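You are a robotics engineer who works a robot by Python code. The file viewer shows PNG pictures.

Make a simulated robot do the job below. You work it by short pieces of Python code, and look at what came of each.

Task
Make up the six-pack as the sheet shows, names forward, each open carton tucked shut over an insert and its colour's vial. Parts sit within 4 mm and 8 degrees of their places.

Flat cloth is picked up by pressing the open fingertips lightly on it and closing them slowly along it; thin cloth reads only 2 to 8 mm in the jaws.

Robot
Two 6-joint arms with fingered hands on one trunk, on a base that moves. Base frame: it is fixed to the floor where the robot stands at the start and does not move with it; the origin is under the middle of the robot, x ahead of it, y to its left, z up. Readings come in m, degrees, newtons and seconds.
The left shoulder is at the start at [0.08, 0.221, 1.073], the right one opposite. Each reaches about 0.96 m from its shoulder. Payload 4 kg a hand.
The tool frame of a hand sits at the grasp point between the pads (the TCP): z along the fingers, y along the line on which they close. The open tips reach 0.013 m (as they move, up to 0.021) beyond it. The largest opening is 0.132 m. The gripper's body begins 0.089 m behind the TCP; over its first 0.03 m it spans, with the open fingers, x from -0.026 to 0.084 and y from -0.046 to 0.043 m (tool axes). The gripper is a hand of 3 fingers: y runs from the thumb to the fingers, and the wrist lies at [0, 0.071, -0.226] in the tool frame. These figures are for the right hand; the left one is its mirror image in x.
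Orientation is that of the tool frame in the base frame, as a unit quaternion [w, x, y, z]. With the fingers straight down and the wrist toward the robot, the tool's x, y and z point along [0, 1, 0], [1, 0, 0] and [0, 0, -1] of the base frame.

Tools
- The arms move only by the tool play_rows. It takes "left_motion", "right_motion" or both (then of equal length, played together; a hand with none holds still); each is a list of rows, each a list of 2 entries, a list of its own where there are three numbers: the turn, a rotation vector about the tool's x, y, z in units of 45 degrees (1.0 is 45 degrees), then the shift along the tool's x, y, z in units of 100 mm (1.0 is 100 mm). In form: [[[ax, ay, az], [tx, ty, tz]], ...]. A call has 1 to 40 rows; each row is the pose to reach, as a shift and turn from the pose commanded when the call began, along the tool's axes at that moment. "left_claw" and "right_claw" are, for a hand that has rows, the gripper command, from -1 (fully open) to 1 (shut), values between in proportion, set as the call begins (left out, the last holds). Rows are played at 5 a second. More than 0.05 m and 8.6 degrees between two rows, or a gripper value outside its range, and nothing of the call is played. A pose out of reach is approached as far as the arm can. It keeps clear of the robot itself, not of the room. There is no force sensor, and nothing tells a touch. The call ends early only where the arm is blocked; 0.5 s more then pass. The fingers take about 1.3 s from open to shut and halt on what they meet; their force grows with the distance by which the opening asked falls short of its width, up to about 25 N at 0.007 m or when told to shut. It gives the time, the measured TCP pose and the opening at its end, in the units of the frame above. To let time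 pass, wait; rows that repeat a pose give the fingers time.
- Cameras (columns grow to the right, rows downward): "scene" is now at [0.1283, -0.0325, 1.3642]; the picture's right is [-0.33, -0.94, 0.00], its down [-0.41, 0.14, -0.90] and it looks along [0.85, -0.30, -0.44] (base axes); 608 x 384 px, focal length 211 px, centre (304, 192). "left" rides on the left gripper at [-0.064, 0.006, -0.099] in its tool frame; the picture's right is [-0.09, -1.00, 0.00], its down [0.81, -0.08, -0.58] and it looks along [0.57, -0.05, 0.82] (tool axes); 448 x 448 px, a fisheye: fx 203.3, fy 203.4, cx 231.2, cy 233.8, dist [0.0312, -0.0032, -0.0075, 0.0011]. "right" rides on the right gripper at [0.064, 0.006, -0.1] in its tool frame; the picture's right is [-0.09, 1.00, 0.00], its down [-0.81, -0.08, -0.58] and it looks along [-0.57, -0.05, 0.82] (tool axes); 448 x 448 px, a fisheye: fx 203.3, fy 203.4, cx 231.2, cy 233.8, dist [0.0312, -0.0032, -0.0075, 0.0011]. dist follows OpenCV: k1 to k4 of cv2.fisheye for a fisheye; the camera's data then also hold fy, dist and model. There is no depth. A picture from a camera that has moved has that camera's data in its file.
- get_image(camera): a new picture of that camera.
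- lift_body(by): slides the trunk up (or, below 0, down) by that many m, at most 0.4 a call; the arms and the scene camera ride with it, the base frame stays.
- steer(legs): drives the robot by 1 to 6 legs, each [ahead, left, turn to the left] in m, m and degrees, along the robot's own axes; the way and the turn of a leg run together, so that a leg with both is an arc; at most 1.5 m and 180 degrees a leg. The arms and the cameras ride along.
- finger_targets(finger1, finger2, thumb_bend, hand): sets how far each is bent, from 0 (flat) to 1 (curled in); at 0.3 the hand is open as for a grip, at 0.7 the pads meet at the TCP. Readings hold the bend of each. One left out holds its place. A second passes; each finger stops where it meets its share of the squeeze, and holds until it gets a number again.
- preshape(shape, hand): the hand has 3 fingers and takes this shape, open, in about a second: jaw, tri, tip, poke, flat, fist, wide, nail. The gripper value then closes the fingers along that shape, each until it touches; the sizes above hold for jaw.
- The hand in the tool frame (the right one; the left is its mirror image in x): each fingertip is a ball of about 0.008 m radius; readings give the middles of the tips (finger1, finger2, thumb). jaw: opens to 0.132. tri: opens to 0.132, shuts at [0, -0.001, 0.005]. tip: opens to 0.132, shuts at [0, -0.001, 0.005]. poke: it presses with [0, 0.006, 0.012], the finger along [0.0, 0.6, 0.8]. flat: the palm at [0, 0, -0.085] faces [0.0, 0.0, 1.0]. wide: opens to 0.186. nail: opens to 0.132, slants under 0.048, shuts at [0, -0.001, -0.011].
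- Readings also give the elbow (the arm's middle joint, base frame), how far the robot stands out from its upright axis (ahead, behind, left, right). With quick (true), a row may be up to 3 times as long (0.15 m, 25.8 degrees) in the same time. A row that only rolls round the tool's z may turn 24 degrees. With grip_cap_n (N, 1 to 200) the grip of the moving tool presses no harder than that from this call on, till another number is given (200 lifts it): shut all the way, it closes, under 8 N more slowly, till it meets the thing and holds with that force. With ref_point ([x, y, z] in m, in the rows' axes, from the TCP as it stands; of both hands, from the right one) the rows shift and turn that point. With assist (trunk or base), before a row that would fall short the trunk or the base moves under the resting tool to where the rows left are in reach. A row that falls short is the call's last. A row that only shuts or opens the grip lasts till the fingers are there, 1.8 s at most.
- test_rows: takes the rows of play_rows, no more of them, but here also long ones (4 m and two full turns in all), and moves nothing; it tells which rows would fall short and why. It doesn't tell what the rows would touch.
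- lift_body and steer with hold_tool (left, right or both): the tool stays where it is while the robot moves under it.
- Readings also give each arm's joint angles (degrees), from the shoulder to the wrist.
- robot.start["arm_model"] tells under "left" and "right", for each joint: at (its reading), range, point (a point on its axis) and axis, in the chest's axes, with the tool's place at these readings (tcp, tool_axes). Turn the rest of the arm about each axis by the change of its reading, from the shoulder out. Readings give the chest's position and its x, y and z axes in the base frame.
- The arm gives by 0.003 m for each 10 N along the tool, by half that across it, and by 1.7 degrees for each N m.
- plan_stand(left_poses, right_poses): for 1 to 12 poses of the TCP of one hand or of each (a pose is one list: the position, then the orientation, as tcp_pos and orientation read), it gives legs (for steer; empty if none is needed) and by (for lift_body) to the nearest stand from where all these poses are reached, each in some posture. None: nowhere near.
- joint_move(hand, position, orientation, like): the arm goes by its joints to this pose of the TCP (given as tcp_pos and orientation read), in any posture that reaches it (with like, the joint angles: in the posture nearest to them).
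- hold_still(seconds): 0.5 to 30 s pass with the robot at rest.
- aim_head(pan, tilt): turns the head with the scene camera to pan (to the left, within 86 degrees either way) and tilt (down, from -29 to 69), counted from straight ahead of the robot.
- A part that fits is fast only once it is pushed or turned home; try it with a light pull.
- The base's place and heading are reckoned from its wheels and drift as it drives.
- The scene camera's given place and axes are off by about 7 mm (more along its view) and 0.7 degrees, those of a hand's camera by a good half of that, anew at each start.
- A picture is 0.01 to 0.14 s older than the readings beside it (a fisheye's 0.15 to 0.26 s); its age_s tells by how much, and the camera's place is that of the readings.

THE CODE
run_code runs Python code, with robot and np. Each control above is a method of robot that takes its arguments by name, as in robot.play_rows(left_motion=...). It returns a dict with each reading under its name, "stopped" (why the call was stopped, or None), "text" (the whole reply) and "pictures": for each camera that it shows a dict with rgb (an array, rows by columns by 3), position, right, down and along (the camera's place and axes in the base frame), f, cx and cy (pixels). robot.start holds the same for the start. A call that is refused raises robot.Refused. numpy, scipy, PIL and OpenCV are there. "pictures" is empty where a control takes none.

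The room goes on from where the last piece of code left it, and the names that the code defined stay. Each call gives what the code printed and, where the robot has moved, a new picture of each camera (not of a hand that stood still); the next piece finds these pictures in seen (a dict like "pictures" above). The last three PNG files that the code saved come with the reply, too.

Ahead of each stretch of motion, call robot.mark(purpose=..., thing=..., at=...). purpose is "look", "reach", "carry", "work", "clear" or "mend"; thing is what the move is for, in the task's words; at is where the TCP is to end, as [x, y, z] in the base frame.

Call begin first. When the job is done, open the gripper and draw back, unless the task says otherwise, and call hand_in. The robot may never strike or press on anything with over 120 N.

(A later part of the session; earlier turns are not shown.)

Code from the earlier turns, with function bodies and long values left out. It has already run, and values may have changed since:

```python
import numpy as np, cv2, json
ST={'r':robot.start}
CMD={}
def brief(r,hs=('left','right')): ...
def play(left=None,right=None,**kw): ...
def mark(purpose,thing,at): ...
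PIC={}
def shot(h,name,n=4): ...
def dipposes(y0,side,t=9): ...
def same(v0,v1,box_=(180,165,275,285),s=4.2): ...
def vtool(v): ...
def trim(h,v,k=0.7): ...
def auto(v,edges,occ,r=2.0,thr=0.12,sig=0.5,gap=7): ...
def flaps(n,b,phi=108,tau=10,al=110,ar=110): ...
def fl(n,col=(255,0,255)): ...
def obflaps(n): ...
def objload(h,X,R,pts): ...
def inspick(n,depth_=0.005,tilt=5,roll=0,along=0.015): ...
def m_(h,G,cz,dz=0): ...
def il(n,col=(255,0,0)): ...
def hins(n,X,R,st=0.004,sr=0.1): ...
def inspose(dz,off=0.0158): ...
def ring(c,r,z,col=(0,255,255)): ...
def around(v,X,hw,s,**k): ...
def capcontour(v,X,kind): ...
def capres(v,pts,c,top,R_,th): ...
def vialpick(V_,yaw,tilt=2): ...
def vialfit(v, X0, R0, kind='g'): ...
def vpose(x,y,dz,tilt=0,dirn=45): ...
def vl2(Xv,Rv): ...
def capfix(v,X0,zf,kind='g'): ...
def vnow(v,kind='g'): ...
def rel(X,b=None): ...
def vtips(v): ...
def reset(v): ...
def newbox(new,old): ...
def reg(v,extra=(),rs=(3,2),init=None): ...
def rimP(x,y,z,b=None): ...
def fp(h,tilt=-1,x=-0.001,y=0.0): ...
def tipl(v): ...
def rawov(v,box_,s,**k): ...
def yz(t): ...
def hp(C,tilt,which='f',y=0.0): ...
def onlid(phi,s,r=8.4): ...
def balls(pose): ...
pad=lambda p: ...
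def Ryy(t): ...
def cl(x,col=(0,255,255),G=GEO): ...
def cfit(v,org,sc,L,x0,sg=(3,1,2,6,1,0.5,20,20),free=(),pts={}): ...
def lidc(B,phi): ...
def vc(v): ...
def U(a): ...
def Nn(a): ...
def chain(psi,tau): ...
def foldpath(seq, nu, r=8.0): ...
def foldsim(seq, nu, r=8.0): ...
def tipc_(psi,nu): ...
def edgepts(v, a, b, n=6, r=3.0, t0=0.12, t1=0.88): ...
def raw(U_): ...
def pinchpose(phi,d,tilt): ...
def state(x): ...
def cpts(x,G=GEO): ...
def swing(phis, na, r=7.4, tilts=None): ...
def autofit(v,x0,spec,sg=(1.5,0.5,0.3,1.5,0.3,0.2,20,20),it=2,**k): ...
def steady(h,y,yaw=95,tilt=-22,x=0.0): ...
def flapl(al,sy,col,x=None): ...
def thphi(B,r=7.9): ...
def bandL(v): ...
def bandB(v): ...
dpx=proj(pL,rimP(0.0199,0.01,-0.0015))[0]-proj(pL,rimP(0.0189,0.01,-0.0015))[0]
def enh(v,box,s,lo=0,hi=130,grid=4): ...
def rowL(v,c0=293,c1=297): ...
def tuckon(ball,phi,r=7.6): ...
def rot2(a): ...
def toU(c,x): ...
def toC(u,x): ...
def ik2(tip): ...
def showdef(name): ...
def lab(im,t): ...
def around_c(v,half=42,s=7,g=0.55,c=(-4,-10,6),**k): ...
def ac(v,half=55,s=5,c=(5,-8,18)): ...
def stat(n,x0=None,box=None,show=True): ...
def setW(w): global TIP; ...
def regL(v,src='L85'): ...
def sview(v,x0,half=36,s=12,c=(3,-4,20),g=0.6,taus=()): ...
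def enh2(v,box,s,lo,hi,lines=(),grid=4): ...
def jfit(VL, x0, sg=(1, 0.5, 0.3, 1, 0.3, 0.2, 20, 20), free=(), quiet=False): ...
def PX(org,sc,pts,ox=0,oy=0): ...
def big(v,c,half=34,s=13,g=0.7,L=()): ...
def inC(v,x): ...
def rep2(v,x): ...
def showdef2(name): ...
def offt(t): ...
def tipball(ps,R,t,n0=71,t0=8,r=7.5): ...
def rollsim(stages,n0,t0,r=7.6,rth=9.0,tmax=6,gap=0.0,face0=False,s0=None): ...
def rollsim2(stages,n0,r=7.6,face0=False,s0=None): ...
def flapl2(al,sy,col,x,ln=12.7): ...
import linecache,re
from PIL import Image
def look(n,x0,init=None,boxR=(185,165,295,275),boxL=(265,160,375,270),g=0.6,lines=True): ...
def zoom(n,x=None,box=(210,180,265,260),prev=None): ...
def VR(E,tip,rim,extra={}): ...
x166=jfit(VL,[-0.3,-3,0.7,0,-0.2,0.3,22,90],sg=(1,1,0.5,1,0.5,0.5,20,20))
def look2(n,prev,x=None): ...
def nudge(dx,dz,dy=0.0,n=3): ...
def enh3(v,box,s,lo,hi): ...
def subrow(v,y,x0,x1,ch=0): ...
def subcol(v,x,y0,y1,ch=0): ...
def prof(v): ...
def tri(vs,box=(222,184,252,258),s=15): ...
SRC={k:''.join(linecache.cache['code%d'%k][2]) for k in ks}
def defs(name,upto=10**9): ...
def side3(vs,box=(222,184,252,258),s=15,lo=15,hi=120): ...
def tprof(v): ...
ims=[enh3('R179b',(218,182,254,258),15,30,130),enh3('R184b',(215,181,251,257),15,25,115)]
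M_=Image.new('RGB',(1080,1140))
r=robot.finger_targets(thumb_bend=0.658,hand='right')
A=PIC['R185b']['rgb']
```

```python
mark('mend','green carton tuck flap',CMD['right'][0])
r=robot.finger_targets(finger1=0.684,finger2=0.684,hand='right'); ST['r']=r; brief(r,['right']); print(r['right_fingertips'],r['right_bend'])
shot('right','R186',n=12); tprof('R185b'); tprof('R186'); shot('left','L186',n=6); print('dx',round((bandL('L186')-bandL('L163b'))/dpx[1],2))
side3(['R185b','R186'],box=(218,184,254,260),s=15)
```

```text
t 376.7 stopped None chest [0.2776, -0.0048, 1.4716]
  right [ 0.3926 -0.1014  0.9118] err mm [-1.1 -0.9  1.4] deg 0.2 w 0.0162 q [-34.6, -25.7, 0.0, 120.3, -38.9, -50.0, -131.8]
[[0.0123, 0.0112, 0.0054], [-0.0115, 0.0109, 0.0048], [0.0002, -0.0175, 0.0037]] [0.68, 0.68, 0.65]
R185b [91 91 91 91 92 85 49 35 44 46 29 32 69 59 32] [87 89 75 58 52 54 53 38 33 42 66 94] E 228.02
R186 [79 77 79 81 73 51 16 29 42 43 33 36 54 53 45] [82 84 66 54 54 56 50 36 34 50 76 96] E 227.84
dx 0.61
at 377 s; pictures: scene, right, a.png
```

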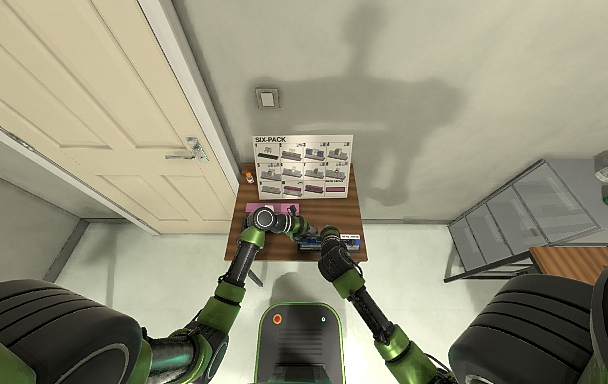

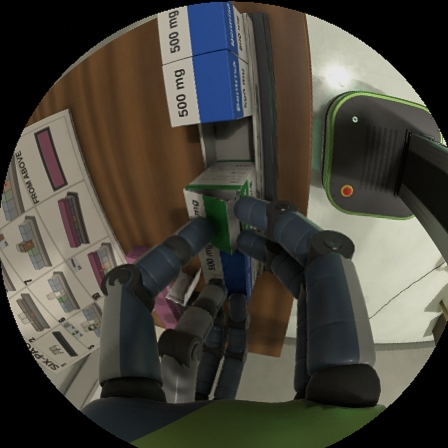

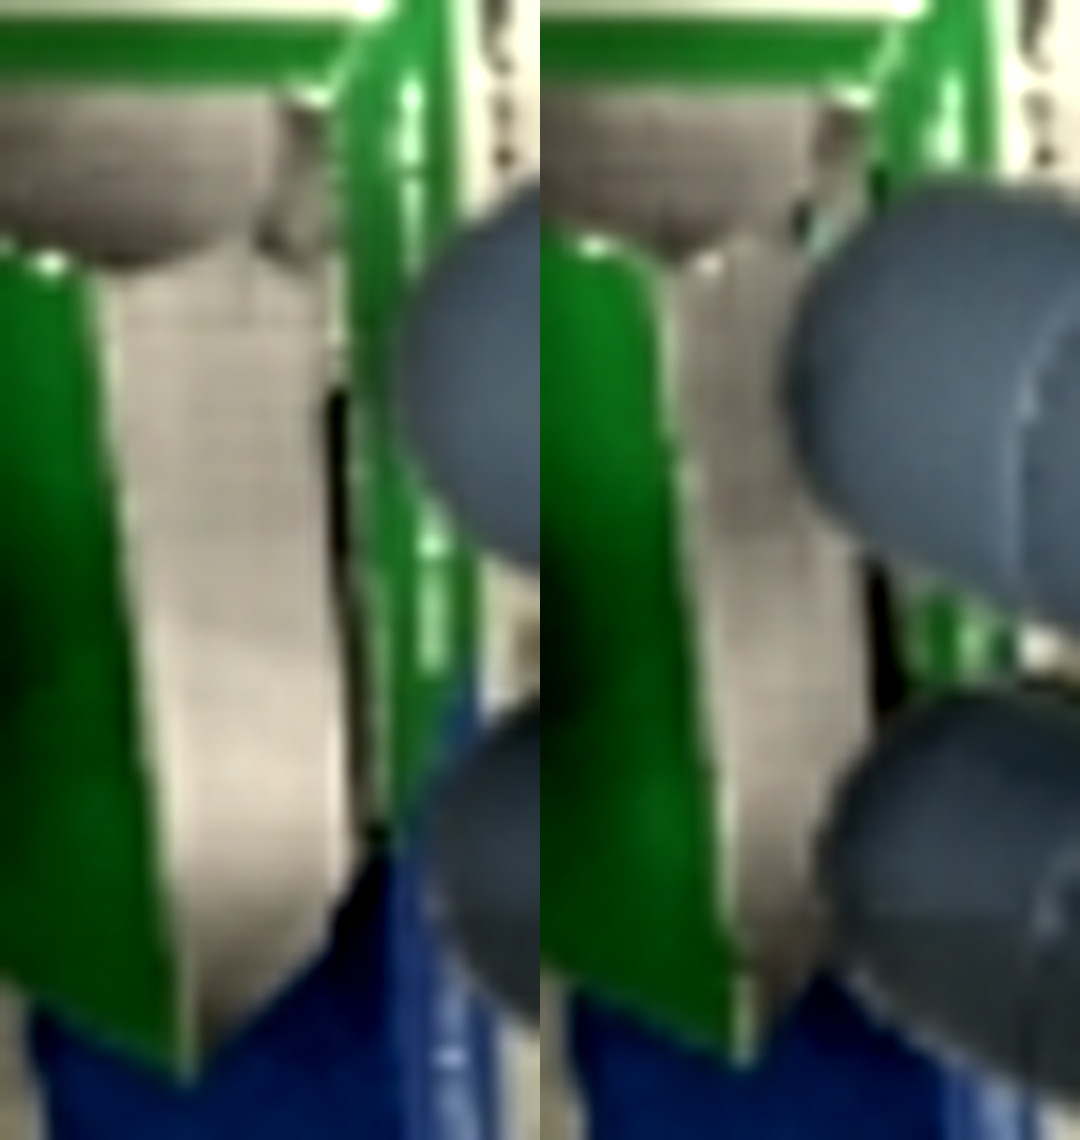

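```python
mark('mend','green carton tuck flap',CMD['right'][0])
r=robot.finger_targets(finger1=0.695,finger2=0.695,hand='right'); ST['r']=r; print(r['right_fingertips'],r['right_bend'])
shot('right','R187',n=12); tprof('R187')
r=robot.finger_targets(finger1=0.668,finger2=0.668,hand='right'); ST['r']=r; print(r['right_fingertips'],r['right_bend'])
shot('right','R188',n=12); tprof('R188'); shot('left','L188',n=6); print('dx',round((bandL('L188')-bandL('L163b'))/dpx[1],2))
side3(['R186','R187','R188'],box=(218,184,254,260),s=15)
```

```text
[[0.0118, 0.0103, 0.0057], [-0.0119, 0.0102, 0.0061], [0.0002, -0.0175, 0.0037]] [0.69, 0.69, 0.65]
R187 [76 81 77 42 18 26 40 54 47 38 41 50 52 47 42] [82 88 61 52 52 50 36 32 35 58 74 41] E 237.29
[[0.0124, 0.0145, 0.0058], [-0.0125, 0.0149, 0.0061], [0.0002, -0.0175, 0.0037]] [0.66, 0.66, 0.65]
R188 [78 81 80 60 44 38 29 55 50 36 31 35 59 53 38] [88 89 71 59 58 56 45 35 34 53 79 87] E 229.53
dx 0.61
at 379 s; pictures: scene, a.png
```

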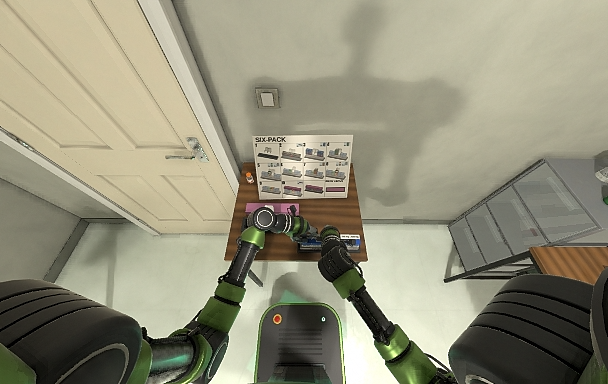

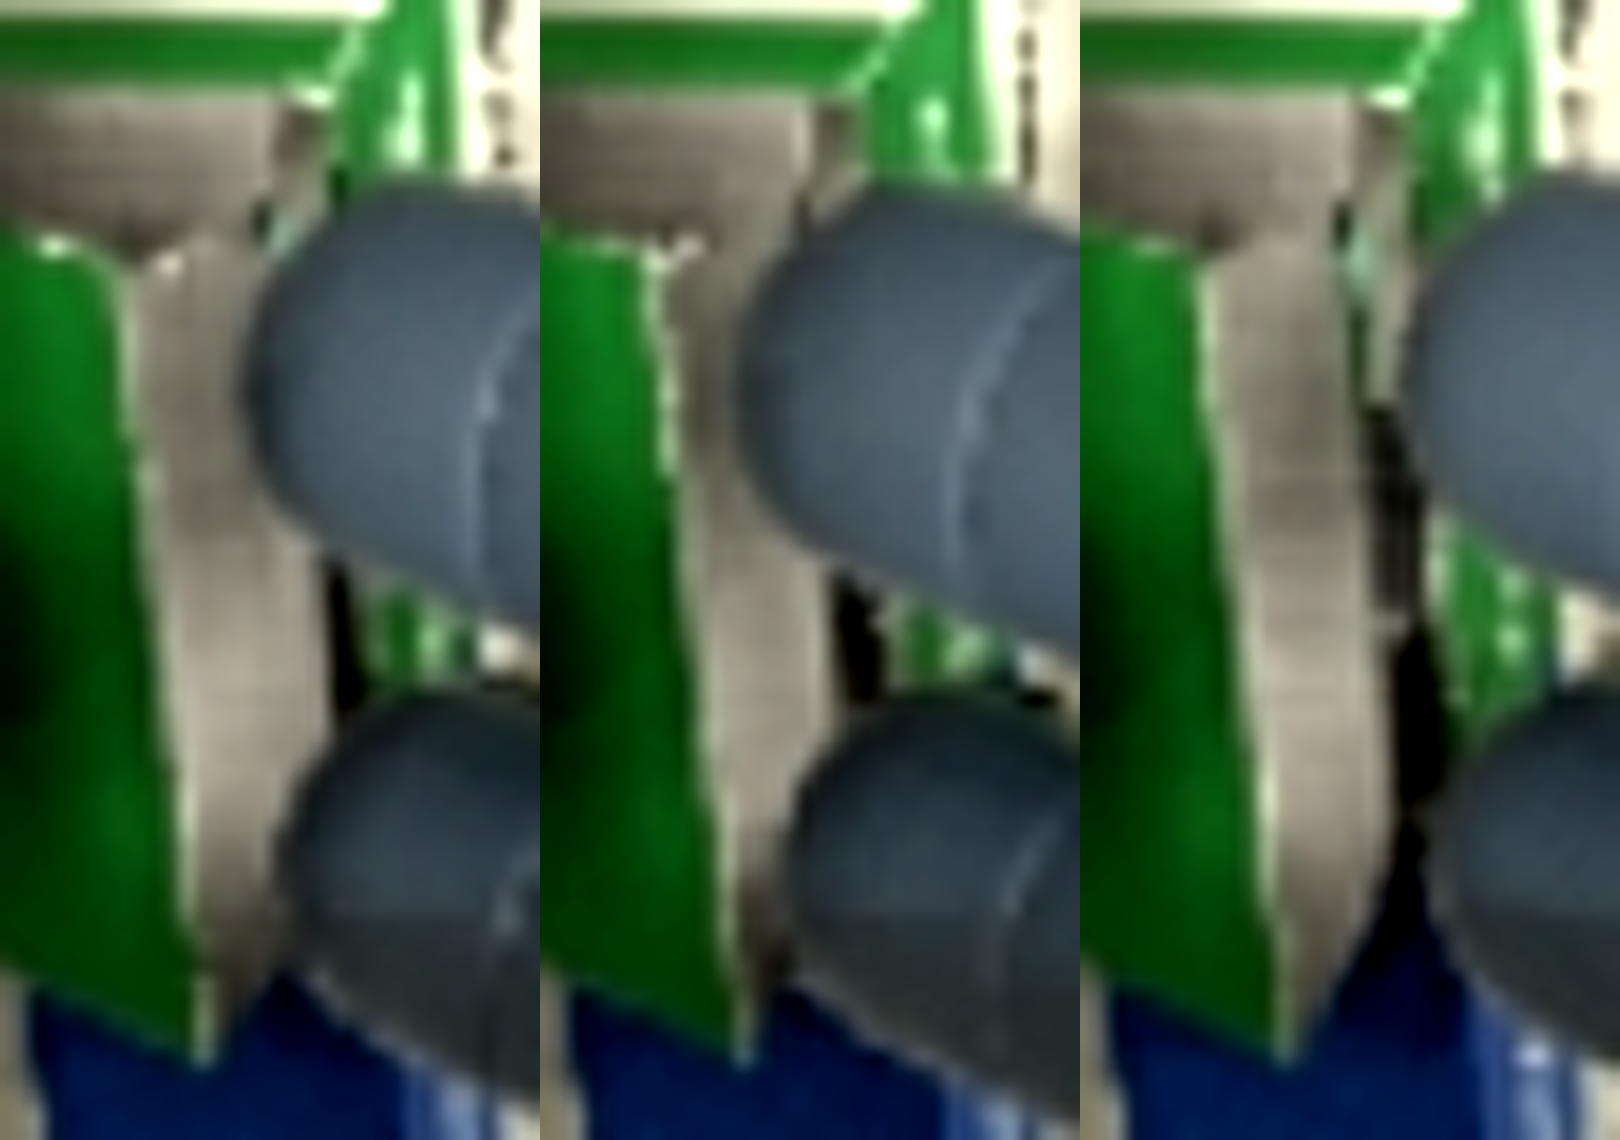

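```python
G_=globals()
xs=sorted([(int(re.sub(r'\D','',k)),k) for k in list(G_) if re.fullmatch(r'x\d+[a-z]?',k) and hasattr(G_[k],'__len__') and len(G_[k])>=8])
for n,k in xs: print(k,np.round(G_[k][:8],1))
for k in range(128,200):
    s=SRC[k]
    if 'play(' in s or 'grip(' in s or 'finger_targets' in s:
        print('---',k); print('\n'.join(l[:230] for l in s.split('\n') if l and not l.startswith(('mosaic','def ','    '))))
```

```text
lay('L86',(260,165,350,255),8.9,None,lines=L+cl(x0)[:8],g=0.6)
--- 164
TIP={'f':np.array([0.0170,0.0050]),'th':np.array([-0.0172,0.0041])}
W_=[((-9.3,7.6),-13),((-12,7.8),-11.5),((-15,7.8),-10),((-17.3,7.8),-9),((-19,7.9),-8.5)]
p=[hp(c,t,'f',y=0.0007) for c,t in W_]
for q in p: print(balls(q), round(thphi(balls(q)[1]),1))
mark('work','green carton lid',p[-1][0])
r=play(right=p+[p[-1]])
shots(87); reg('R87')
print([rel(t) for t in vtips('R87')], r['right_fingertips'])
x0=[0,0,0,0,0,0,45,80]
a=overlay('R87',(185,150,305,280),7,None,lines=cl(x0),g=0.55)
b=overlay('L87',(250,150,370,280),7,None,lines=[],g=0.6)
--- 166
off=np.array([-0.9,1.5])
W_=[((-22.5,9.3),-13),((-25,9.2),-17),((-27.5,9.3),-20),((-30,9.6),-22),((-32.5,10.5),-22),((-34.5,12.5),-19),((-35,15),-15),((-34.5,17.5),-11)]
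p=[hp(np.array(c)-off,t,'f',y=0.0) for c,t in W_]
for q in p: print(balls(q)[0]+off,balls(q)[1]+off, round(thphi(balls(q)[1]+off),1))
mark('work','green carton tuck flap',p[-1][0])
r=play(right=p+[p[-1]])
shots(88); reg('R88')
print([rel(t) for t in vtips('R88')], r['right_fingertips'])
x0=[0,0,0,0,0,0,36,75]
a=overlay('R88',(185,150,305,280),7,None,lines=cl(x0),g=0.55)
b=overlay('L88',(250,150,370,280),7,None,lines=[],g=0.6)
--- 169
W_=[((-31,18.7),-5),(fs[0][0],1.0),(fs[1][0],0.5),(fs[2][0],0),(fs[3][0],-0.5),(fs[4][0],-1),(fs[4][0]+[1.8,0],-1)]
p=[hp(np.array(c)-off,t,'f',y=0.0) for c,t in W_]
mark('work','green carton tuck flap',p[-1][0])
r=play(right=p+[p[-1]])
shots(89); reg('R89')
print([rel(t) for t in vtips('R89')], r['right_fingertips'])
x0=[1.5,0,0,1.2,0,0,33,100]
a=overlay('R89',(185,150,305,280),7,None,lines=cl(x0),g=0.55)
b=overlay('L89',(250,150,370,280),7,None,lines=[],g=0.6)
--- 173
c0=balls(CMD['right'])[0]; print(c0)
W_=[(c0+[1.0,-1.6],-3),(c0+[1.0,-3.5],-5),(c0+[0.8,-5.3],-7),(c0+[0.6,-6.8],-8.5)]
p=[hp(c,t,'f',y=-0.0005) for c,t in W_]
for q in p: print(balls(q), round(thphi(balls(q)[1]+[-1.2,0],8.8),1))
mark('work','green carton tuck flap',p[-1][0])
r=play(right=p+[p[-1]])
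shots(90); reg('R90')
print([rel(t) for t in vtips('R90')], r['right_fingertips'])
x0=[2,0,0,1.5,0,0,21,104]
a=overlay('R90',(175,170,275,270),9,None,lines=cl(x0),g=0.55)
b=overlay('R90',(220,175,270,255),11.25,None,g=0.45)
c=overlay('L90',(260,170,340,250),7,None,g=0.6)
--- 175
c0=balls(CMD['right'])[0]; print(c0)
W_=[(c0+[0.1,-0.8],-8),(c0+[0.1,-1.5],-7.3),(c0+[0,-2.0],-6.3),(c0+[-0.3,-2.1],-5.3)]
p=[hp(c,t,'f',y=-0.0005) for c,t in W_]
t0=balls(CMD['right'])[1]
for q in p: print(balls(q), round(thphi(balls(q)[1]-t0+[10.2,14.1],8.9),1))
mark('work','green carton tuck flap',p[-1][0])
r=play(right=p+[p[-1]])
shots(91); reg('R91')
print([rel(t) for t in vtips('R91')], r['right_fingertips'])
x0=[2,0,0,1.5,0,0,10,100]
a=overlay('R91',(175,170,275,270),9,None,lines=cl(x0),g=0.55)
b=overlay('R91',(220,175,270,255),11.25,None,g=0.45)
c=overlay('L91',(260,170,340,250),7,None,g=0.6)
--- 177
t0=balls(CMD['right'])[1]; print(t0)
W_=[(t0+[0,-0.1],-3.9),(t0+[-0.2,-0.3],-2.3)]
p=[hp(c,t,'th',y=-0.001) for c,t in W_]
for q in p: print(balls(q))
mark('work','green carton tuck flap',p[-1][0])
r=play(right=p+[p[-1]])
shots(92); reg('R92',init='R90')
print([rel(t) for t in vtips('R92')], r['right_fingertips'])
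x0=[1,0,0,1,0,0,10,100]
a=overlay('R92',(175,170,275,270),9,None,lines=cl(x0),g=0.55)
b=overlay('R92',(220,175,270,255),11.25,None,g=0.45)
c=overlay('L92',(260,170,340,250),7,None,g=0.6)
--- 178
mark('work','green carton tuck flap',CMD['right'][0])
r=robot.finger_targets(finger1=0.642,finger2=0.642,hand='right'); ST['r']=r; brief(r,['right'])
shots(93); reg('R93',init='R92')
print([rel(t) for t in vtips('R93')], r['right_fingertips'], r['right_bend'])
a=overlay('R93',(175,170,275,270),9,None,g=0.55)
b=overlay('R93',(220,175,270,255),11.25,None,g=0.45)
c=overlay('L93',(260,170,340,250),7,None,g=0.6)
--- 182
r=robot.finger_targets(finger1=0.627,finger2=0.627,hand='right'); ST['r']=r; brief(r,['right'])
shots(94); reg('R94',init='R93')
print([rel(t) for t in vtips('R94')], r['right_fingertips'], r['right_bend'],'dx',round((bandL('L94')-bandL('L85'))/dpx[1],2))
a=overlay('R94',(175,170,275,270),9,None,g=0.55)
--- 188
P,T=CMD['right']
p=path(CMD['right'],[(P+[-0.001,0,0.010],toolR(180,-5)),(P+[-0.008,0.003,0.04],toolR(180,-14))],step=0.014,blend=0.6)
clear('right',p,w=0.025,skip=('table',))
mark('clear','green carton',p[-1][0])
r=play(right=p)
shots(95); reg('R95')
a=around('R95',rimP(0,0,-0.01),45,10,g=0.55)
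print(rel(cal('R95')['position']))
--- 191
TIP={'f':np.array([0.0147,0.0050]),'th':np.array([-0.0153,0.0043])}
off=np.array([-0.6,0.8])
W_=[((5,45),-15),((4.8,35),-16),((4.4,29.5),-16),((3.8,26),-16),((3.2,22.3),-16)]
p=[hp(np.array(c)-off,t,'th',y=-0.001) for c,t in W_]
for q in p: print(balls(q)[0]+off,balls(q)[1]+off, round(thphi(balls(q)[1]+off,8.9),1))
mark('mend','green carton lid',p[-1][0])
r=play(right=p+[p[-1]],right_claw=claw(0.013))
shots(96); reg('R96')
print([rel(t) for t in vtips('R96')], r['right_fingertips'],r['right_bend'],'dx',round((bandL('L96')-bandL('L85'))/dpx[1],2))
x0=[0,0,0,0,0,0,35,99]
--- 192
TIP={'f':np.array([0.0142,0.0052]),'th':np.array([-0.0151,0.0045])}
act=np.array([-25.5,14.2]); off=act-balls(CMD['right'])[0]; print(off)
W_=[((-25.2,11.8),-15.3),((-25.0,9.6),-14.7),((-24.8,8.0),-14)]
p=[hp(np.array(c)-off,t,'f',y=-0.0005) for c,t in W_]
for q in p: print(balls(q)[0]+off,balls(q)[1]+off, round(thphi(balls(q)[1]+off,8.9),1))
mark('mend','green carton lid',p[-1][0])
r=play(right=p+[p[-1]])
shots(97); reg('R97',rs=(3,2,1.5))
print([rel(t) for t in vtips('R97')], r['right_fingertips'],r['right_bend'],'dx',round((bandL('L97')-bandL('L85'))/dpx[1],2))
x0=[0,0,0,0,0,0,21,101]
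--- 193
t0=balls(CMD['right'])[1]; print(t0)
W_=[(t0+[-0.3,-1.0],-11.5),(t0+[-0.8,-2.0],-9),(t0+[-1.3,-3.0],-7)]
p=[hp(c,t,'th',y=-0.0005) for c,t in W_]
for q in p: print(balls(q)[0]-t0+[3,14.7],balls(q)[1]-t0+[3,14.7], round(thphi(balls(q)[1]-t0+[3,14.7],8.9),1))
r=play(right=p+[p[-1]])
shots(98); reg('R98',rs=(3,2,1.5))
print([rel(t) for t in vtips('R98')], r['right_fingertips'],r['right_bend'],'dx',round((bandL('L98')-bandL('L85'))/dpx[1],2))
x0=[0,0,0,0,0,0,8,96]
--- 194
t0=balls(CMD['right'])[1]; print(t0)
W_=[(t0+[-4,0.2],-8),(t0+[-8.5,0.2],-9),(t0+[-10,-1.5],-9),(t0+[-10,-3.2],-9),(t0+[-10,-4.5],-9)]
p=[hp(c,t,'th',y=-0.0003) for c,t in W_]
mark('work','green carton lid',p[-1][0])
r=play(right=p+[p[-1]]*2)
shots(99); reg('R99',rs=(3,2,1.5))
print([rel(t) for t in vtips('R99')], r['right_fingertips'],r['right_bend'],'dx',round((bandL('L99')-bandL('L85'))/dpx[1],2))
x0=[0,0,0,0,0,0,0,90]
--- 196
t0=balls(CMD['right'])[1]; print(t0)
p=[hp(t0+[0,d],-9,'th',y=-0.0003) for d in(2,4,5.5,6.8)]
mark('clear','green carton lid',p[-1][0])
r=play(right=p+[p[-1]])
shots(100); reg('R100',rs=(3,2,1.5))
print([rel(t) for t in vtips('R100')], r['right_fingertips'],r['right_bend'],'dx',round((bandL('L100')-bandL('L85'))/dpx[1],2))
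--- 197
t0=balls(CMD['right'])[1]; print(t0)
W_=[(t0+[-3,0.2],-8),(t0+[-5.5,-1],-7),(t0+[-6,-4],-7),(t0+[-6,-7],-7),(t0+[-6,-9.3],-7)]
p=[hp(c,t,'th',y=-0.0008) for c,t in W_]
mark('work','green carton lid',p[-1][0])
r=play(right=p+[p[-1]])
shots(101); reg('R101',rs=(3,2,1.5))
print([rel(t) for t in vtips('R101')], r['right_fingertips'],r['right_bend'],'dx',round((bandL('L101')-bandL('L85'))/dpx[1],2))
--- 198
r=robot.hold_still(seconds=2.5); ST['r']=r
t0=balls(CMD['right'])[1]; print(t0)
p=[hp(t0+[0,d],-7,'th',y=-0.0008) for d in(2.5,5,7,8.5,9.6)]
mark('clear','green carton lid',p[-1][0])
r=play(right=p+[p[-1]])
shots(102); reg('R102',rs=(3,2,1.5))
print([rel(t) for t in vtips('R102')], r['right_fingertips'],r['right_bend'],'dx',round((bandL('L102')-bandL('L85'))/dpx[1],2))
--- 199
t0=balls(CMD['right'])[1]; print(t0)
p=[hp(t0+[0.5*i,d],-7,'th',y=-0.0008) for i,d in enumerate((1.2,2.4,3.5))]
r=play(right=p+[p[-1]])
shots(103); reg('R103',rs=(3,2,1.5))
print([rel(t) for t in vtips('R103')], r['right_fingertips'],r['right_bend'],'dx',round((bandL('L103')-bandL('L85'))/dpx[1],2))
at 379 s; pictures: none, as the robot has not moved
```

```python
for n,k in xs: print(k,np.round(G_[k][:8],1))
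for k in range(128,164):
    s=SRC[k]
    if 'play(' in s or 'grip(' in s or 'finger_targets' in s:
        print('---',k); print('\n'.join(l[:200] for l in s.split('\n') if l and not l.startswith(('mosaic','def ','    ','a=','b=','c=','print','mark'))))
```

```text
),'th':np.array([-0.039,0.0041])}
GEO.update(ll=36.8,tl=11.6)
H0=np.array([GEO['hx'],GEO['hz']])
s0=40.
opn=[H0+(s0-8*np.radians(a-86))*U(a)-7.8*Nn(a) for a in(86,98,112,126,135,138)]
g0=hp(H0+41*U(80)-10*Nn(80),4)
rows=path(CMD['right'],[g0],step=0.014,ease=True)[:-1]+[g0]+[hp(c,4) for c in opn]
pre=hp(H0+55*U(121),4,'th')
back=[hp(opn[-1]+[-3,1.5],4),hp(opn[-1]+[-12,5.5],4)]
back+=path(back[-1],[pre],step=0.02)
for q in rows+back: print(balls(q),end='; ')
clear('right',rows+back,w=0.06)
r=play(right=rows+back)
shot('right','R65',n=8); reg('R65',init='R64'); print(rel(vtips('R65')))
overlay('R65',(140,140,300,300),8,'b.png',lines=[e for b in SS for e in bl(b)[:4]]+cl([0,0,0,0,0,0,107,0]),g=0.7,circles=vc('R65'),grid=10)
--- 131
trim('right','R65',0.8)
GEO.update(ll=36.8,tl=12.2)
TIP={'f':np.array([0.0380,0.0055]),'th':np.array([-0.0382,0.0041])}
rows=[hp(tipc_(a,n_),4,'th') for a,n_ in((110,52),(105,47),(99.5,43),(95.5,42),(94,42))]
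for q in rows: print(balls(q),end='; ')
r=play(right=rows)
shot('right','R66',n=8); reg('R66',init='R65'); print(rel(vtips('R66')))
--- 133
seq=[(96,3,4),(94.5,8,4),(93.5,25,4),(94,45,3),(96,62,0),(99,80,-4),(102.5,100,-8),(106,118,-12),(109,133,-16)]
FS=foldsim(seq,43,7.6)
off=balls(CMD['right'])[1]-FS[0][0]; print(off)
FR=[hp(c+off,t,'th') for c,t,_,_ in FS]
r=play(right=FR[1:4])
shot('right','R67',n=8); reg('R67',init='R66'); print(rel(vtips('R67')))
--- 134
g=pinchpose(130,7,-15)
rows=path(CMD['right'],[g],step=0.014,astep=5)
clear('right',rows,w=0.04)
r=play(right=rows,right_claw=claw(0.016),grip_cap_n=10)
shot('right','R68',n=6); reg('R68',init='R65'); print(PIC['R68']['tips'],rel(vtips('R68')),rel(vtool('R68')[0]),rel(g[0]))
--- 135
r=grip('right',1.0,cap=4)
shot('right','R69',n=6); reg('R69',init='R68'); print(PIC['R69']['tips'],rel(vtips('R69')))
--- 136
P,T=CMD['right']
g=hp([33.0,59.5],0,'th')
rows=[(P+[0,0,0.001],T)]+path((P+[0,0,0.001],T),[(rimP(0.030,0,0.053),toolR(180,-11)),(g[0]+[0.012,0,0.003],toolR(180,-3)),g],step=0.016,astep=5,blend=0.5)
for q in rows: print(balls(q),end='; ')
r=play(right=rows,right_claw=claw(0.06),grip_cap_n=200)
shot('right','R70',n=6); reg('R70',init='R66'); print(PIC['R70']['tips'],rel(vtips('R70')))
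--- 138
trim('right','R70',0.8)
seq[-1]=(psi+7,130,0); seq[-2]=(psi+6,120,0); FS=foldsim(seq,8,7.5)
rows=[hp([32,58.5],0,'th'),hp([28.3,57],0,'th')]+[hp(c,t,'th') for c,t,_,_ in FS]
r=play(right=rows)
shot('right','R71',n=6); reg('R71',init='R65'); print(rel(vtips('R71')))
--- 140
c0=balls(CMD['right'])[1]
rows=[hp(c0+d,t,'th') for d,t in(([-0.9,-1.6],-4),([-1.7,-3.0],-8),([-2.2,-3.8],-10))]
r=play(right=rows)
shot('right','R72',n=6); reg('R72',init='R65'); print(PIC['R72']['tips'],rel(vtips('R72')))
x0=[-0.7,0,0,0,0,0,122,125]
crop(PIC['R72'],(142,190,192,256),16,'b.png',grid=5)
--- 141
c0=balls(CMD['right'])[1]; print(c0)
rows=[hp(c0+d,t,'th') for d,t in(([1.5,5],-11),([3,11],-13),([7,16],-15),([12,17],-17))]
r=play(right=rows)
shot('right','R73',n=8); reg('R73',init='R65'); print(PIC['R73']['tips'],rel(vtips('R73')))
x0=[0,0,0,0,0,0,107,75]
--- 143
trim('right','R73',0.5)
Wd=0.017
TIP={'f':np.array([0.0177,0.0056]),'th':np.array([-0.0170,0.0038])}
TL=-18
phis=[108,98,86,74,62,51,42,37,35]
SW=swing(phis,64)
f0,t0=balls(CMD['right']); print(f0,t0)
P,T=CMD['right']; g=hp([41,50],TL,'th')
rows=path((P,T),[g],n=4)+[hp([41.5,44.5],TL,'th'),hp(SW[0]+[2.5,1.5],TL,'th')]+[hp(c,TL,'th') for c in SW]
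for ph,q in zip([106]*6+phis,rows):
clear('right',rows,w=Wd)
r=play(right=rows,right_claw=claw(Wd),grip_cap_n=200)
shot('right','R74',n=8); reg('R74',init='R65'); print(PIC['R74']['tips'],rel(vtips('R74')))
x0=[0,0,0,0,0,0,35,86]
--- 145
TIP={'f':np.array([0.0168,0.0050]),'th':np.array([-0.0184,0.0042])}
c0=balls(CMD['right'])[1]; act=np.array([-3.6,27.0]); print(c0)
pts_=[(-0.5,26.2),(4,25),(8.5,24),(12.5,23.5),(17,24.5),(22,28),(25.5,34),(26.5,41),(25,47),(22,49)]
k=np.clip(np.arange(1,11)/5,0,1)
rows=[hp(np.array(p_)+(c0-act)*(1-kk),TL,'th') for p_,kk in zip(pts_,k)]
r=play(right=rows)
shot('right','R75',n=8); reg('R75',init='R73'); print(PIC['R75']['tips'],rel(vtips('R75')))
x0=[0,0,0,0,0,0,85,88]
--- 146
x75,B=autofit('R75',[-1,0,0,0,0,0,82,88],{'hR-eR':(0.3,0.9,5,3),'eR-eL':(0.1,0.9,6,3),'tR-tL':(0.1,0.9,6,3),'FRT-BRT':(0.1,0.9,5,1.6),'BRT-BRB':(0.1,0.6,3,2)})
trim('right','R75',0.6)
cx=np.array([x75[0],0])
phis=[83,77,70,63,56,50]
SW=[c+cx for c in swing(phis,25)]
rows=[hp(SW[0]+[1.5,2.5],TL,'th')]+[hp(c,TL,'th') for c in SW]
r=play(right=rows)
shot('right','R76',n=8); reg('R76',init='R75'); print(PIC['R76']['tips'],rel(vtips('R76')))
x0=[-1,0,0,0,0,0,50,88]
--- 147
TIP={'f':np.array([0.0175,0.0052]),'th':np.array([-0.0177,0.0045])}
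f0=balls(CMD['right'])[0]; print(f0)
pl=[(-31,22.5,0),(-26,22,0.5),(-20,22,1.5),(-12,22,3),(-6,21,4),(-3.5,18,4.5)]
rows=[hp((x,z),TL,'f',y=y/1000) for x,z,y in pl]
r=play(right=rows)
shot('right','R77',n=8); reg('R77',init='R75'); print(PIC['R77']['tips'],rel(vtips('R77')))
x0=[0,0,0,0,0,0,82,80]
shot('left','L77',n=8); reg('L77')
--- 148
pl=[(-3,14,3.7),(-3,10,1.7),(-3,7,0),(-3,5.8,-0.7),(-3,5.8,-0.7)]
rows=[hp((x,z),TL,'f',y=y/1000) for x,z,y in pl]
r=play(right=rows)
shot('right','R78',n=4); reg('R78',init='R77'); print(PIC['R78']['tips'],rel(vtips('R78')))
pl=[(-3.5,10,-0.5),(-5,18,0),(-8,27,0),(-10.5,34,0),(-12.5,36.5,0)]
rows=[hp((x,z),TL,'f',y=y/1000) for x,z,y in pl]
r=play(right=rows)
shot('right','R79',n=8); reg('R79',init='R75'); print(PIC['R79']['tips'],rel(vtips('R79')))
--- 149
TIP={'f':np.array([0.0178,0.0056]),'th':np.array([-0.0177,0.0044])}
trim('right','R79',0.5)
phis=[83,76,68,60,52,46,42]
SW=[c+[0.3,0] for c in swing(phis,27)]
rows=[hp(SW[0]+[1.8,2.2],TL,'th')]+[hp(c,TL,'th') for c in SW]
r=play(right=rows)
shot('right','R80',n=8); reg('R80',init='R79'); print(PIC['R80']['tips'],rel(vtips('R80')))
x0=[0,0,0,0,0,0,42,80]
--- 151
TIP={'f':np.array([0.0178,0.0056]),'th':np.array([-0.0168,0.0038])}
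c0=balls(CMD['right'])[1]; act=balls(vtool('R80'))[1]; print(c0,act)
pts_=[(-4.6,29.3),(-2.2,26.3),(-0.5,23),(0.3,20),(0.5,18)]
k=np.clip(np.arange(1,6)/3,0,1)*0.5
rows=[hp(np.array(p_)+(c0-act)*(1-kk),TL,'th') for p_,kk in zip(pts_,k)]
r=play(right=rows)
shot('right','R81',n=8); reg('R81',init='R79'); print(PIC['R81']['tips'],rel(vtips('R81')))
x0=[0,0,0,0,0,0,25,85]
--- 153
Lg=steady(0.016,-0.019)
Ll=jway('left',[(np.array([0.47,0.14,1.0]),toolR(118,-8)),(Lg[0]+[0.004,0.03,0.035],toolR(99,-19)),(Lg[0]+[0,0.002,0.007],Lg[1])],astep=6)+[Lg]
r=play(left=Ll,right=Rr,left_claw=claw(0.008),grip_cap_n=200)
shots(82); reg('R82',init='R79'); reg('L82',init='L60'); print(rel(vtips('R82')),PIC['L82']['tips'],rel(vtips('L82'),'s1b'))
x0=[0,0,0,0,0,0,78,85]
--- 154
rows=[steady(h,-0.0205) for h in(0.011,0.0075,0.0055)]
r=play(left=rows)
shots(83); reg('R83',init='R82'); reg('L83',init='L82'); print(rel(vtips('R83')),PIC['L83']['tips'],rel(vtips('L83'),'s1b'))
x83,B=autofit('R83',[1,0,0,0,0,0,68,85],{'eR-eL':(0.1,0.7,6,3),'tR-tL':(0.1,0.7,6,3),'FRT-BRT':(0.1,0.9,5,1.6),'BRT-BRB':(0.1,0.6,3,2),'FRT-FRB':(0.1,0.8,3,2)})
--- 155
trim('right','R83',0.5)
pl=[(68,33,9.5),(62,33,7.7),(54,33,7.7),(46,33,7.7),(38,32.5,7.7),(31,32,7.7),(27,31.5,7.7)]
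rows=[hp(H0+s_*U(a)+r_*Nn(a),TL,'th') for a,s_,r_ in pl]
r=play(right=rows,left=[steady(0.004,-0.0205)])
shots(84); reg('R84',init='R83'); reg('L84',init='L83'); print(rel(vtips('R84')),PIC['L84']['tips'],rel(vtips('L84'),'s1b'))
x0=[0,0,0,0,0,0,27,78]
--- 157
TIP={'f':np.array([0.0176,0.0052]),'th':np.array([-0.0177,0.0040])}
pl=[(-36,14),(-31,18.5),(-24,20),(-17,18.5),(-13.5,15),(-13,11),(-13,8)]
rows=[hp(p_,TL,'f') for p_ in pl]
r=play(right=rows)
shots(85); reg('R85',init='R83'); reg('L85',init='L83'); print(PIC['R85']['tips'],rel(vtips('R85')),rel(vtips('L85'),'s1b'))
x0=[0,0,0,0,0,0,67,78]
--- 162
g=hp((-9,5.3),-14,'f',y=0.0009)
p=path(CMD['right'],[hp((-10,7.8),-16,'f',y=0.0006),g],step=0.002,astep=2,n=4,ease=False)
r=play(right=p+[g]*7)
shots(86)
L=[]
for al,col in((-20,(255,0,0)),(0,(255,255,0)),(20,(0,255,0))):
at 379 s; pictures: none, as the robot has not moved
```

```python
mark('work','green carton lid',CMD['right'][0]+[-0.004,0,-0.0048])
r=nudge(-4.0,-4.8,dy=1.0,n=5)
look(189,np.r_[-0.6,x166[1:6],12,98.5],'R176',boxR=(185,160,295,270)); tprof('R189')
```

```text
t 379.9 stopped None chest [0.2776, -0.0049, 1.4716]
  right [ 0.3888 -0.0985  0.9066] err mm [-0.9  1.   1. ] deg 0.2 w 0.0194 q [-35.5, -26.0, 0.0, 119.7, -40.0, -49.8, -130.2]
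R189 t0=-3.0(0.2) r0=0.1(0.1) t1=-0.2(0.2) r1=0.2(0.1) t2=1.3(0.1) r2=-0.5(0.1)
[[-29.4, -14.2, 1.5], [-29.6, 10.7, 1.0], [0.6, -2.1, 13.0]] [[0.0124, 0.0145, 0.0058], [-0.0125, 0.0149, 0.0061], [0.0002, -0.0175, 0.0037]] [0.66, 0.66, 0.65] dx 0.58
R189 [60 50 61 44 28 27 38 65 52 31 40 77 93 92 85] [ 50  31  30  33  54  70  39  33  38  77 121 113] E 228.21
at 380 s; pictures: scene, right, a.png
```

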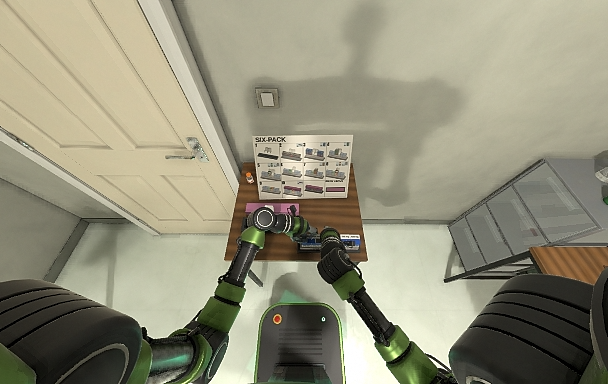

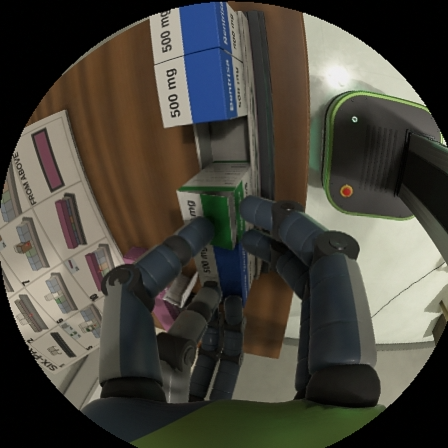

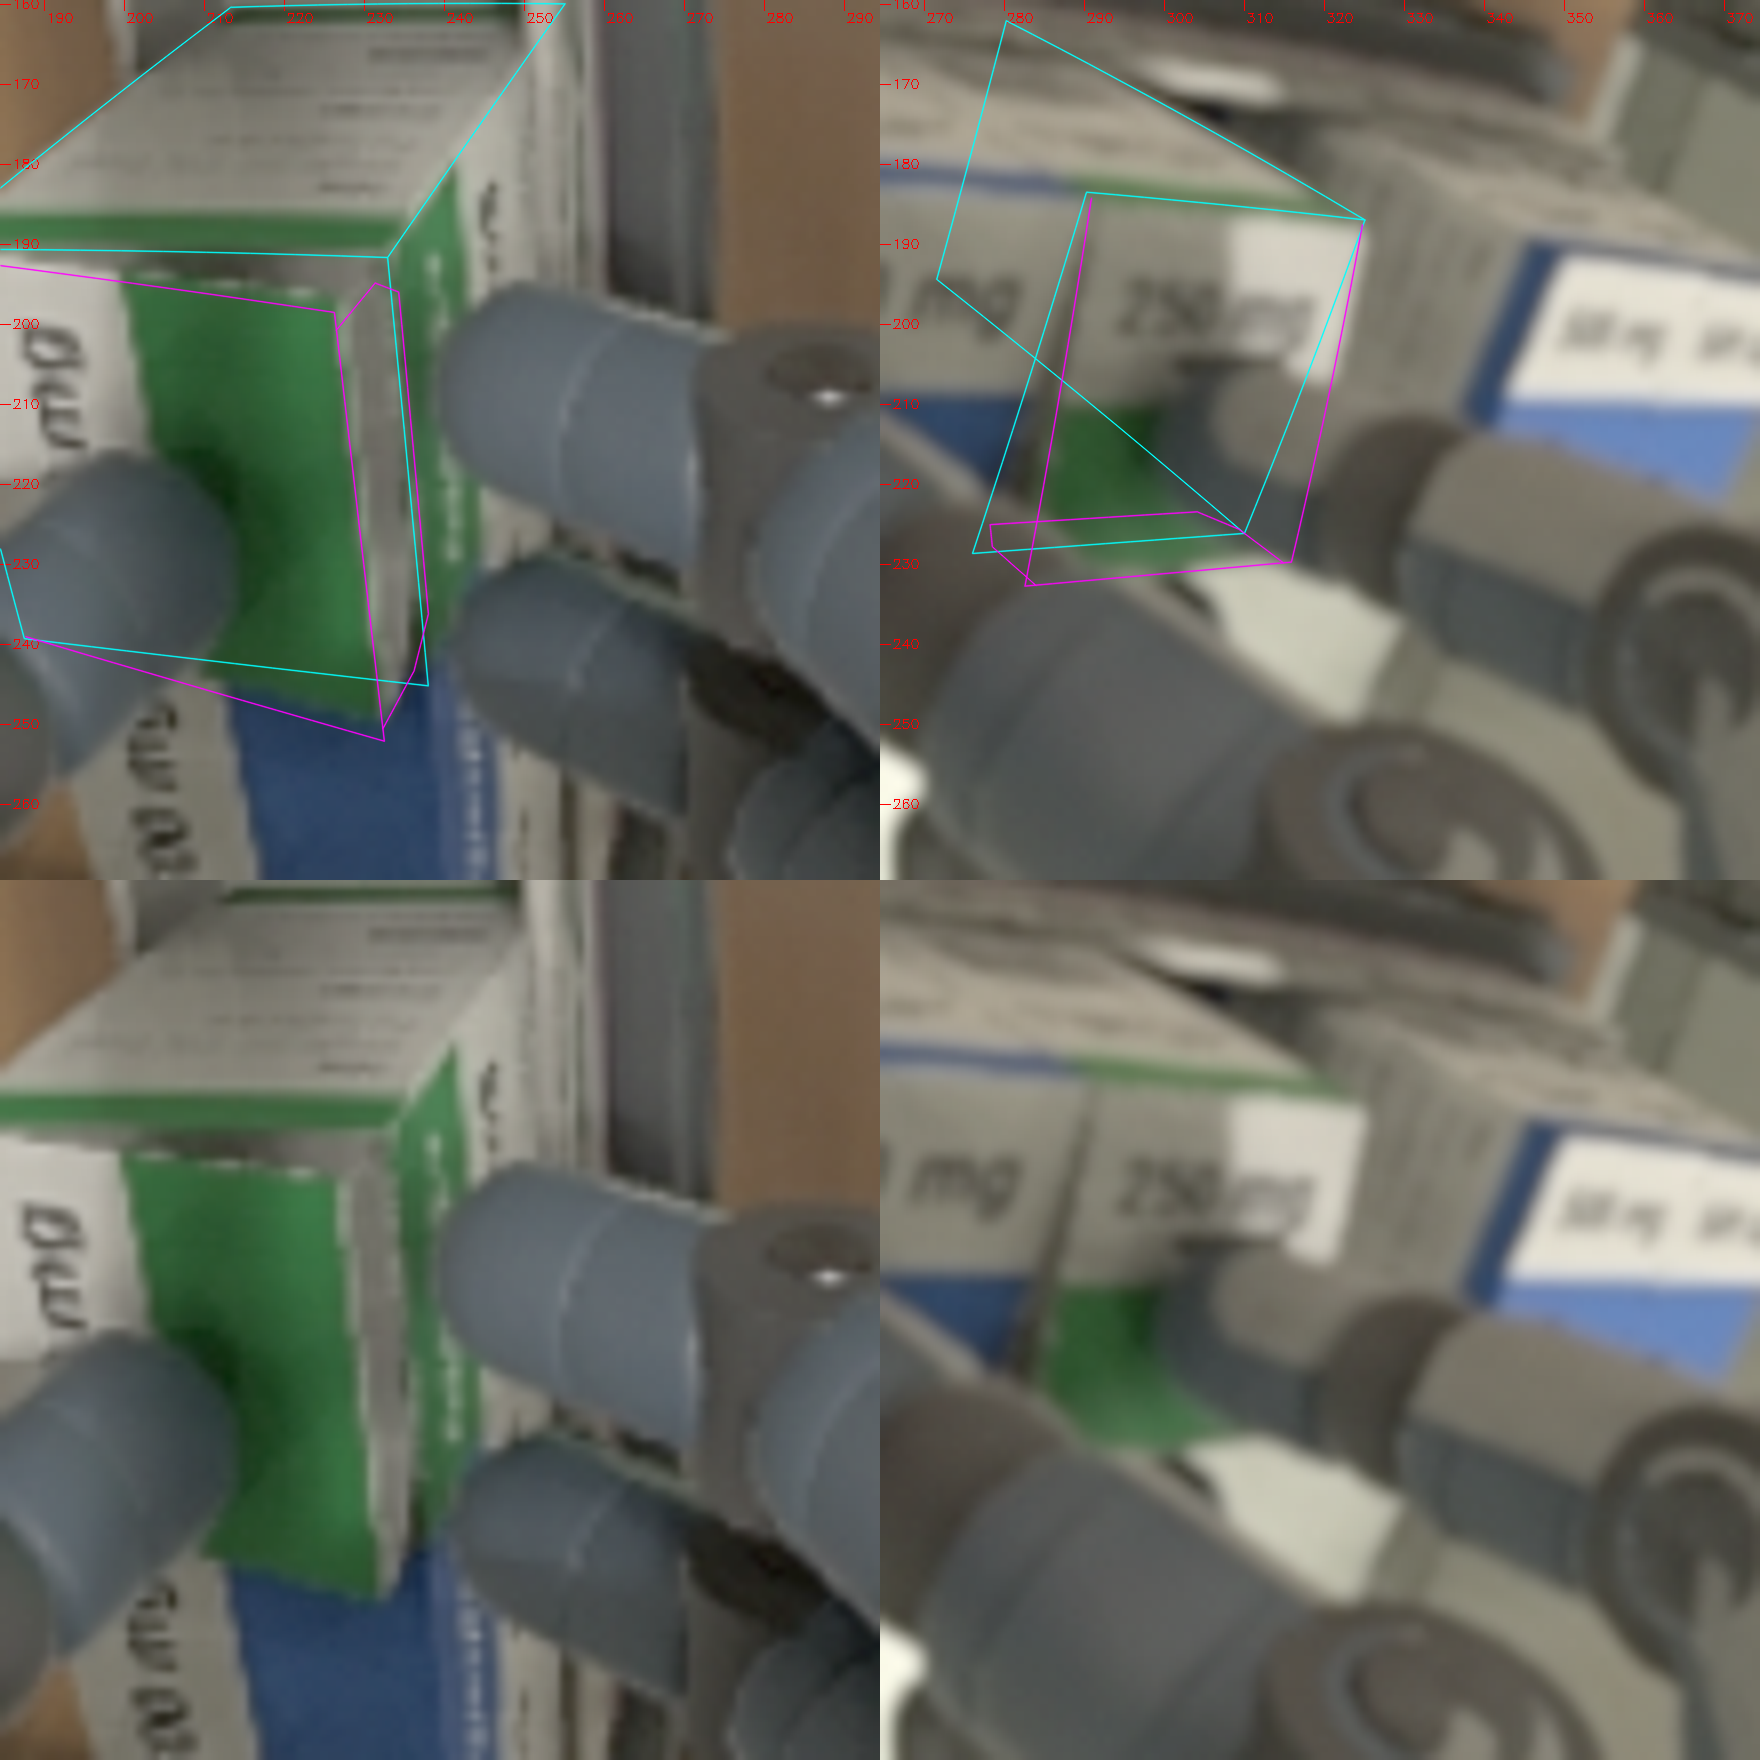

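```python
TIP={'f':np.array([0.0147,0.0057]),'th':np.array([-0.0170,0.0038])}
t0=balls(CMD['right'])[1]; offt=np.array([0.3,13.0])-t0; print(t0,offt)
W_=[((-3.5,11.8),-14.5),((-7.5,10.6),-11.5),((-9.5,9.0),-9),((-9.5,7.4),-9)]
p=[hp(np.array(c)-offt,t,'th',y=-0.0018) for c,t in W_]
mark('work','green carton lid',p[-1][0])
r=play(right=p+[p[-1]]*2)
look(190,np.r_[-0.6,x166[1:6],0,98.5],None,boxR=(185,160,295,270))
```

```text
[-1.7 12.1] [2.  0.9]
t 381.6 stopped None chest [0.2773, -0.0046, 1.4716]
  right [ 0.3786 -0.1005  0.9079] err mm [-1.4 -0.8  5.5] deg 0.4 w 0.0169 q [-32.6, -23.8, 0.0, 121.1, -29.5, -56.5, -139.8]
R190 t0=-0.8(0.3) r0=0.2(0.1) t1=0.7(0.3) r1=0.1(0.1) t2=0.7(0.2) r2=0.5(0.1)
[[-43.4, -13.5, 4.0], [-43.4, 11.4, 3.7], [-14.8, -1.1, 10.2]] [[0.0124, 0.0145, 0.0058], [-0.0125, 0.0149, 0.0061], [-0.0005, -0.0145, 0.0042]] [0.66, 0.66, 0.66] dx -1.56
at 382 s; pictures: scene, right, a.png
```

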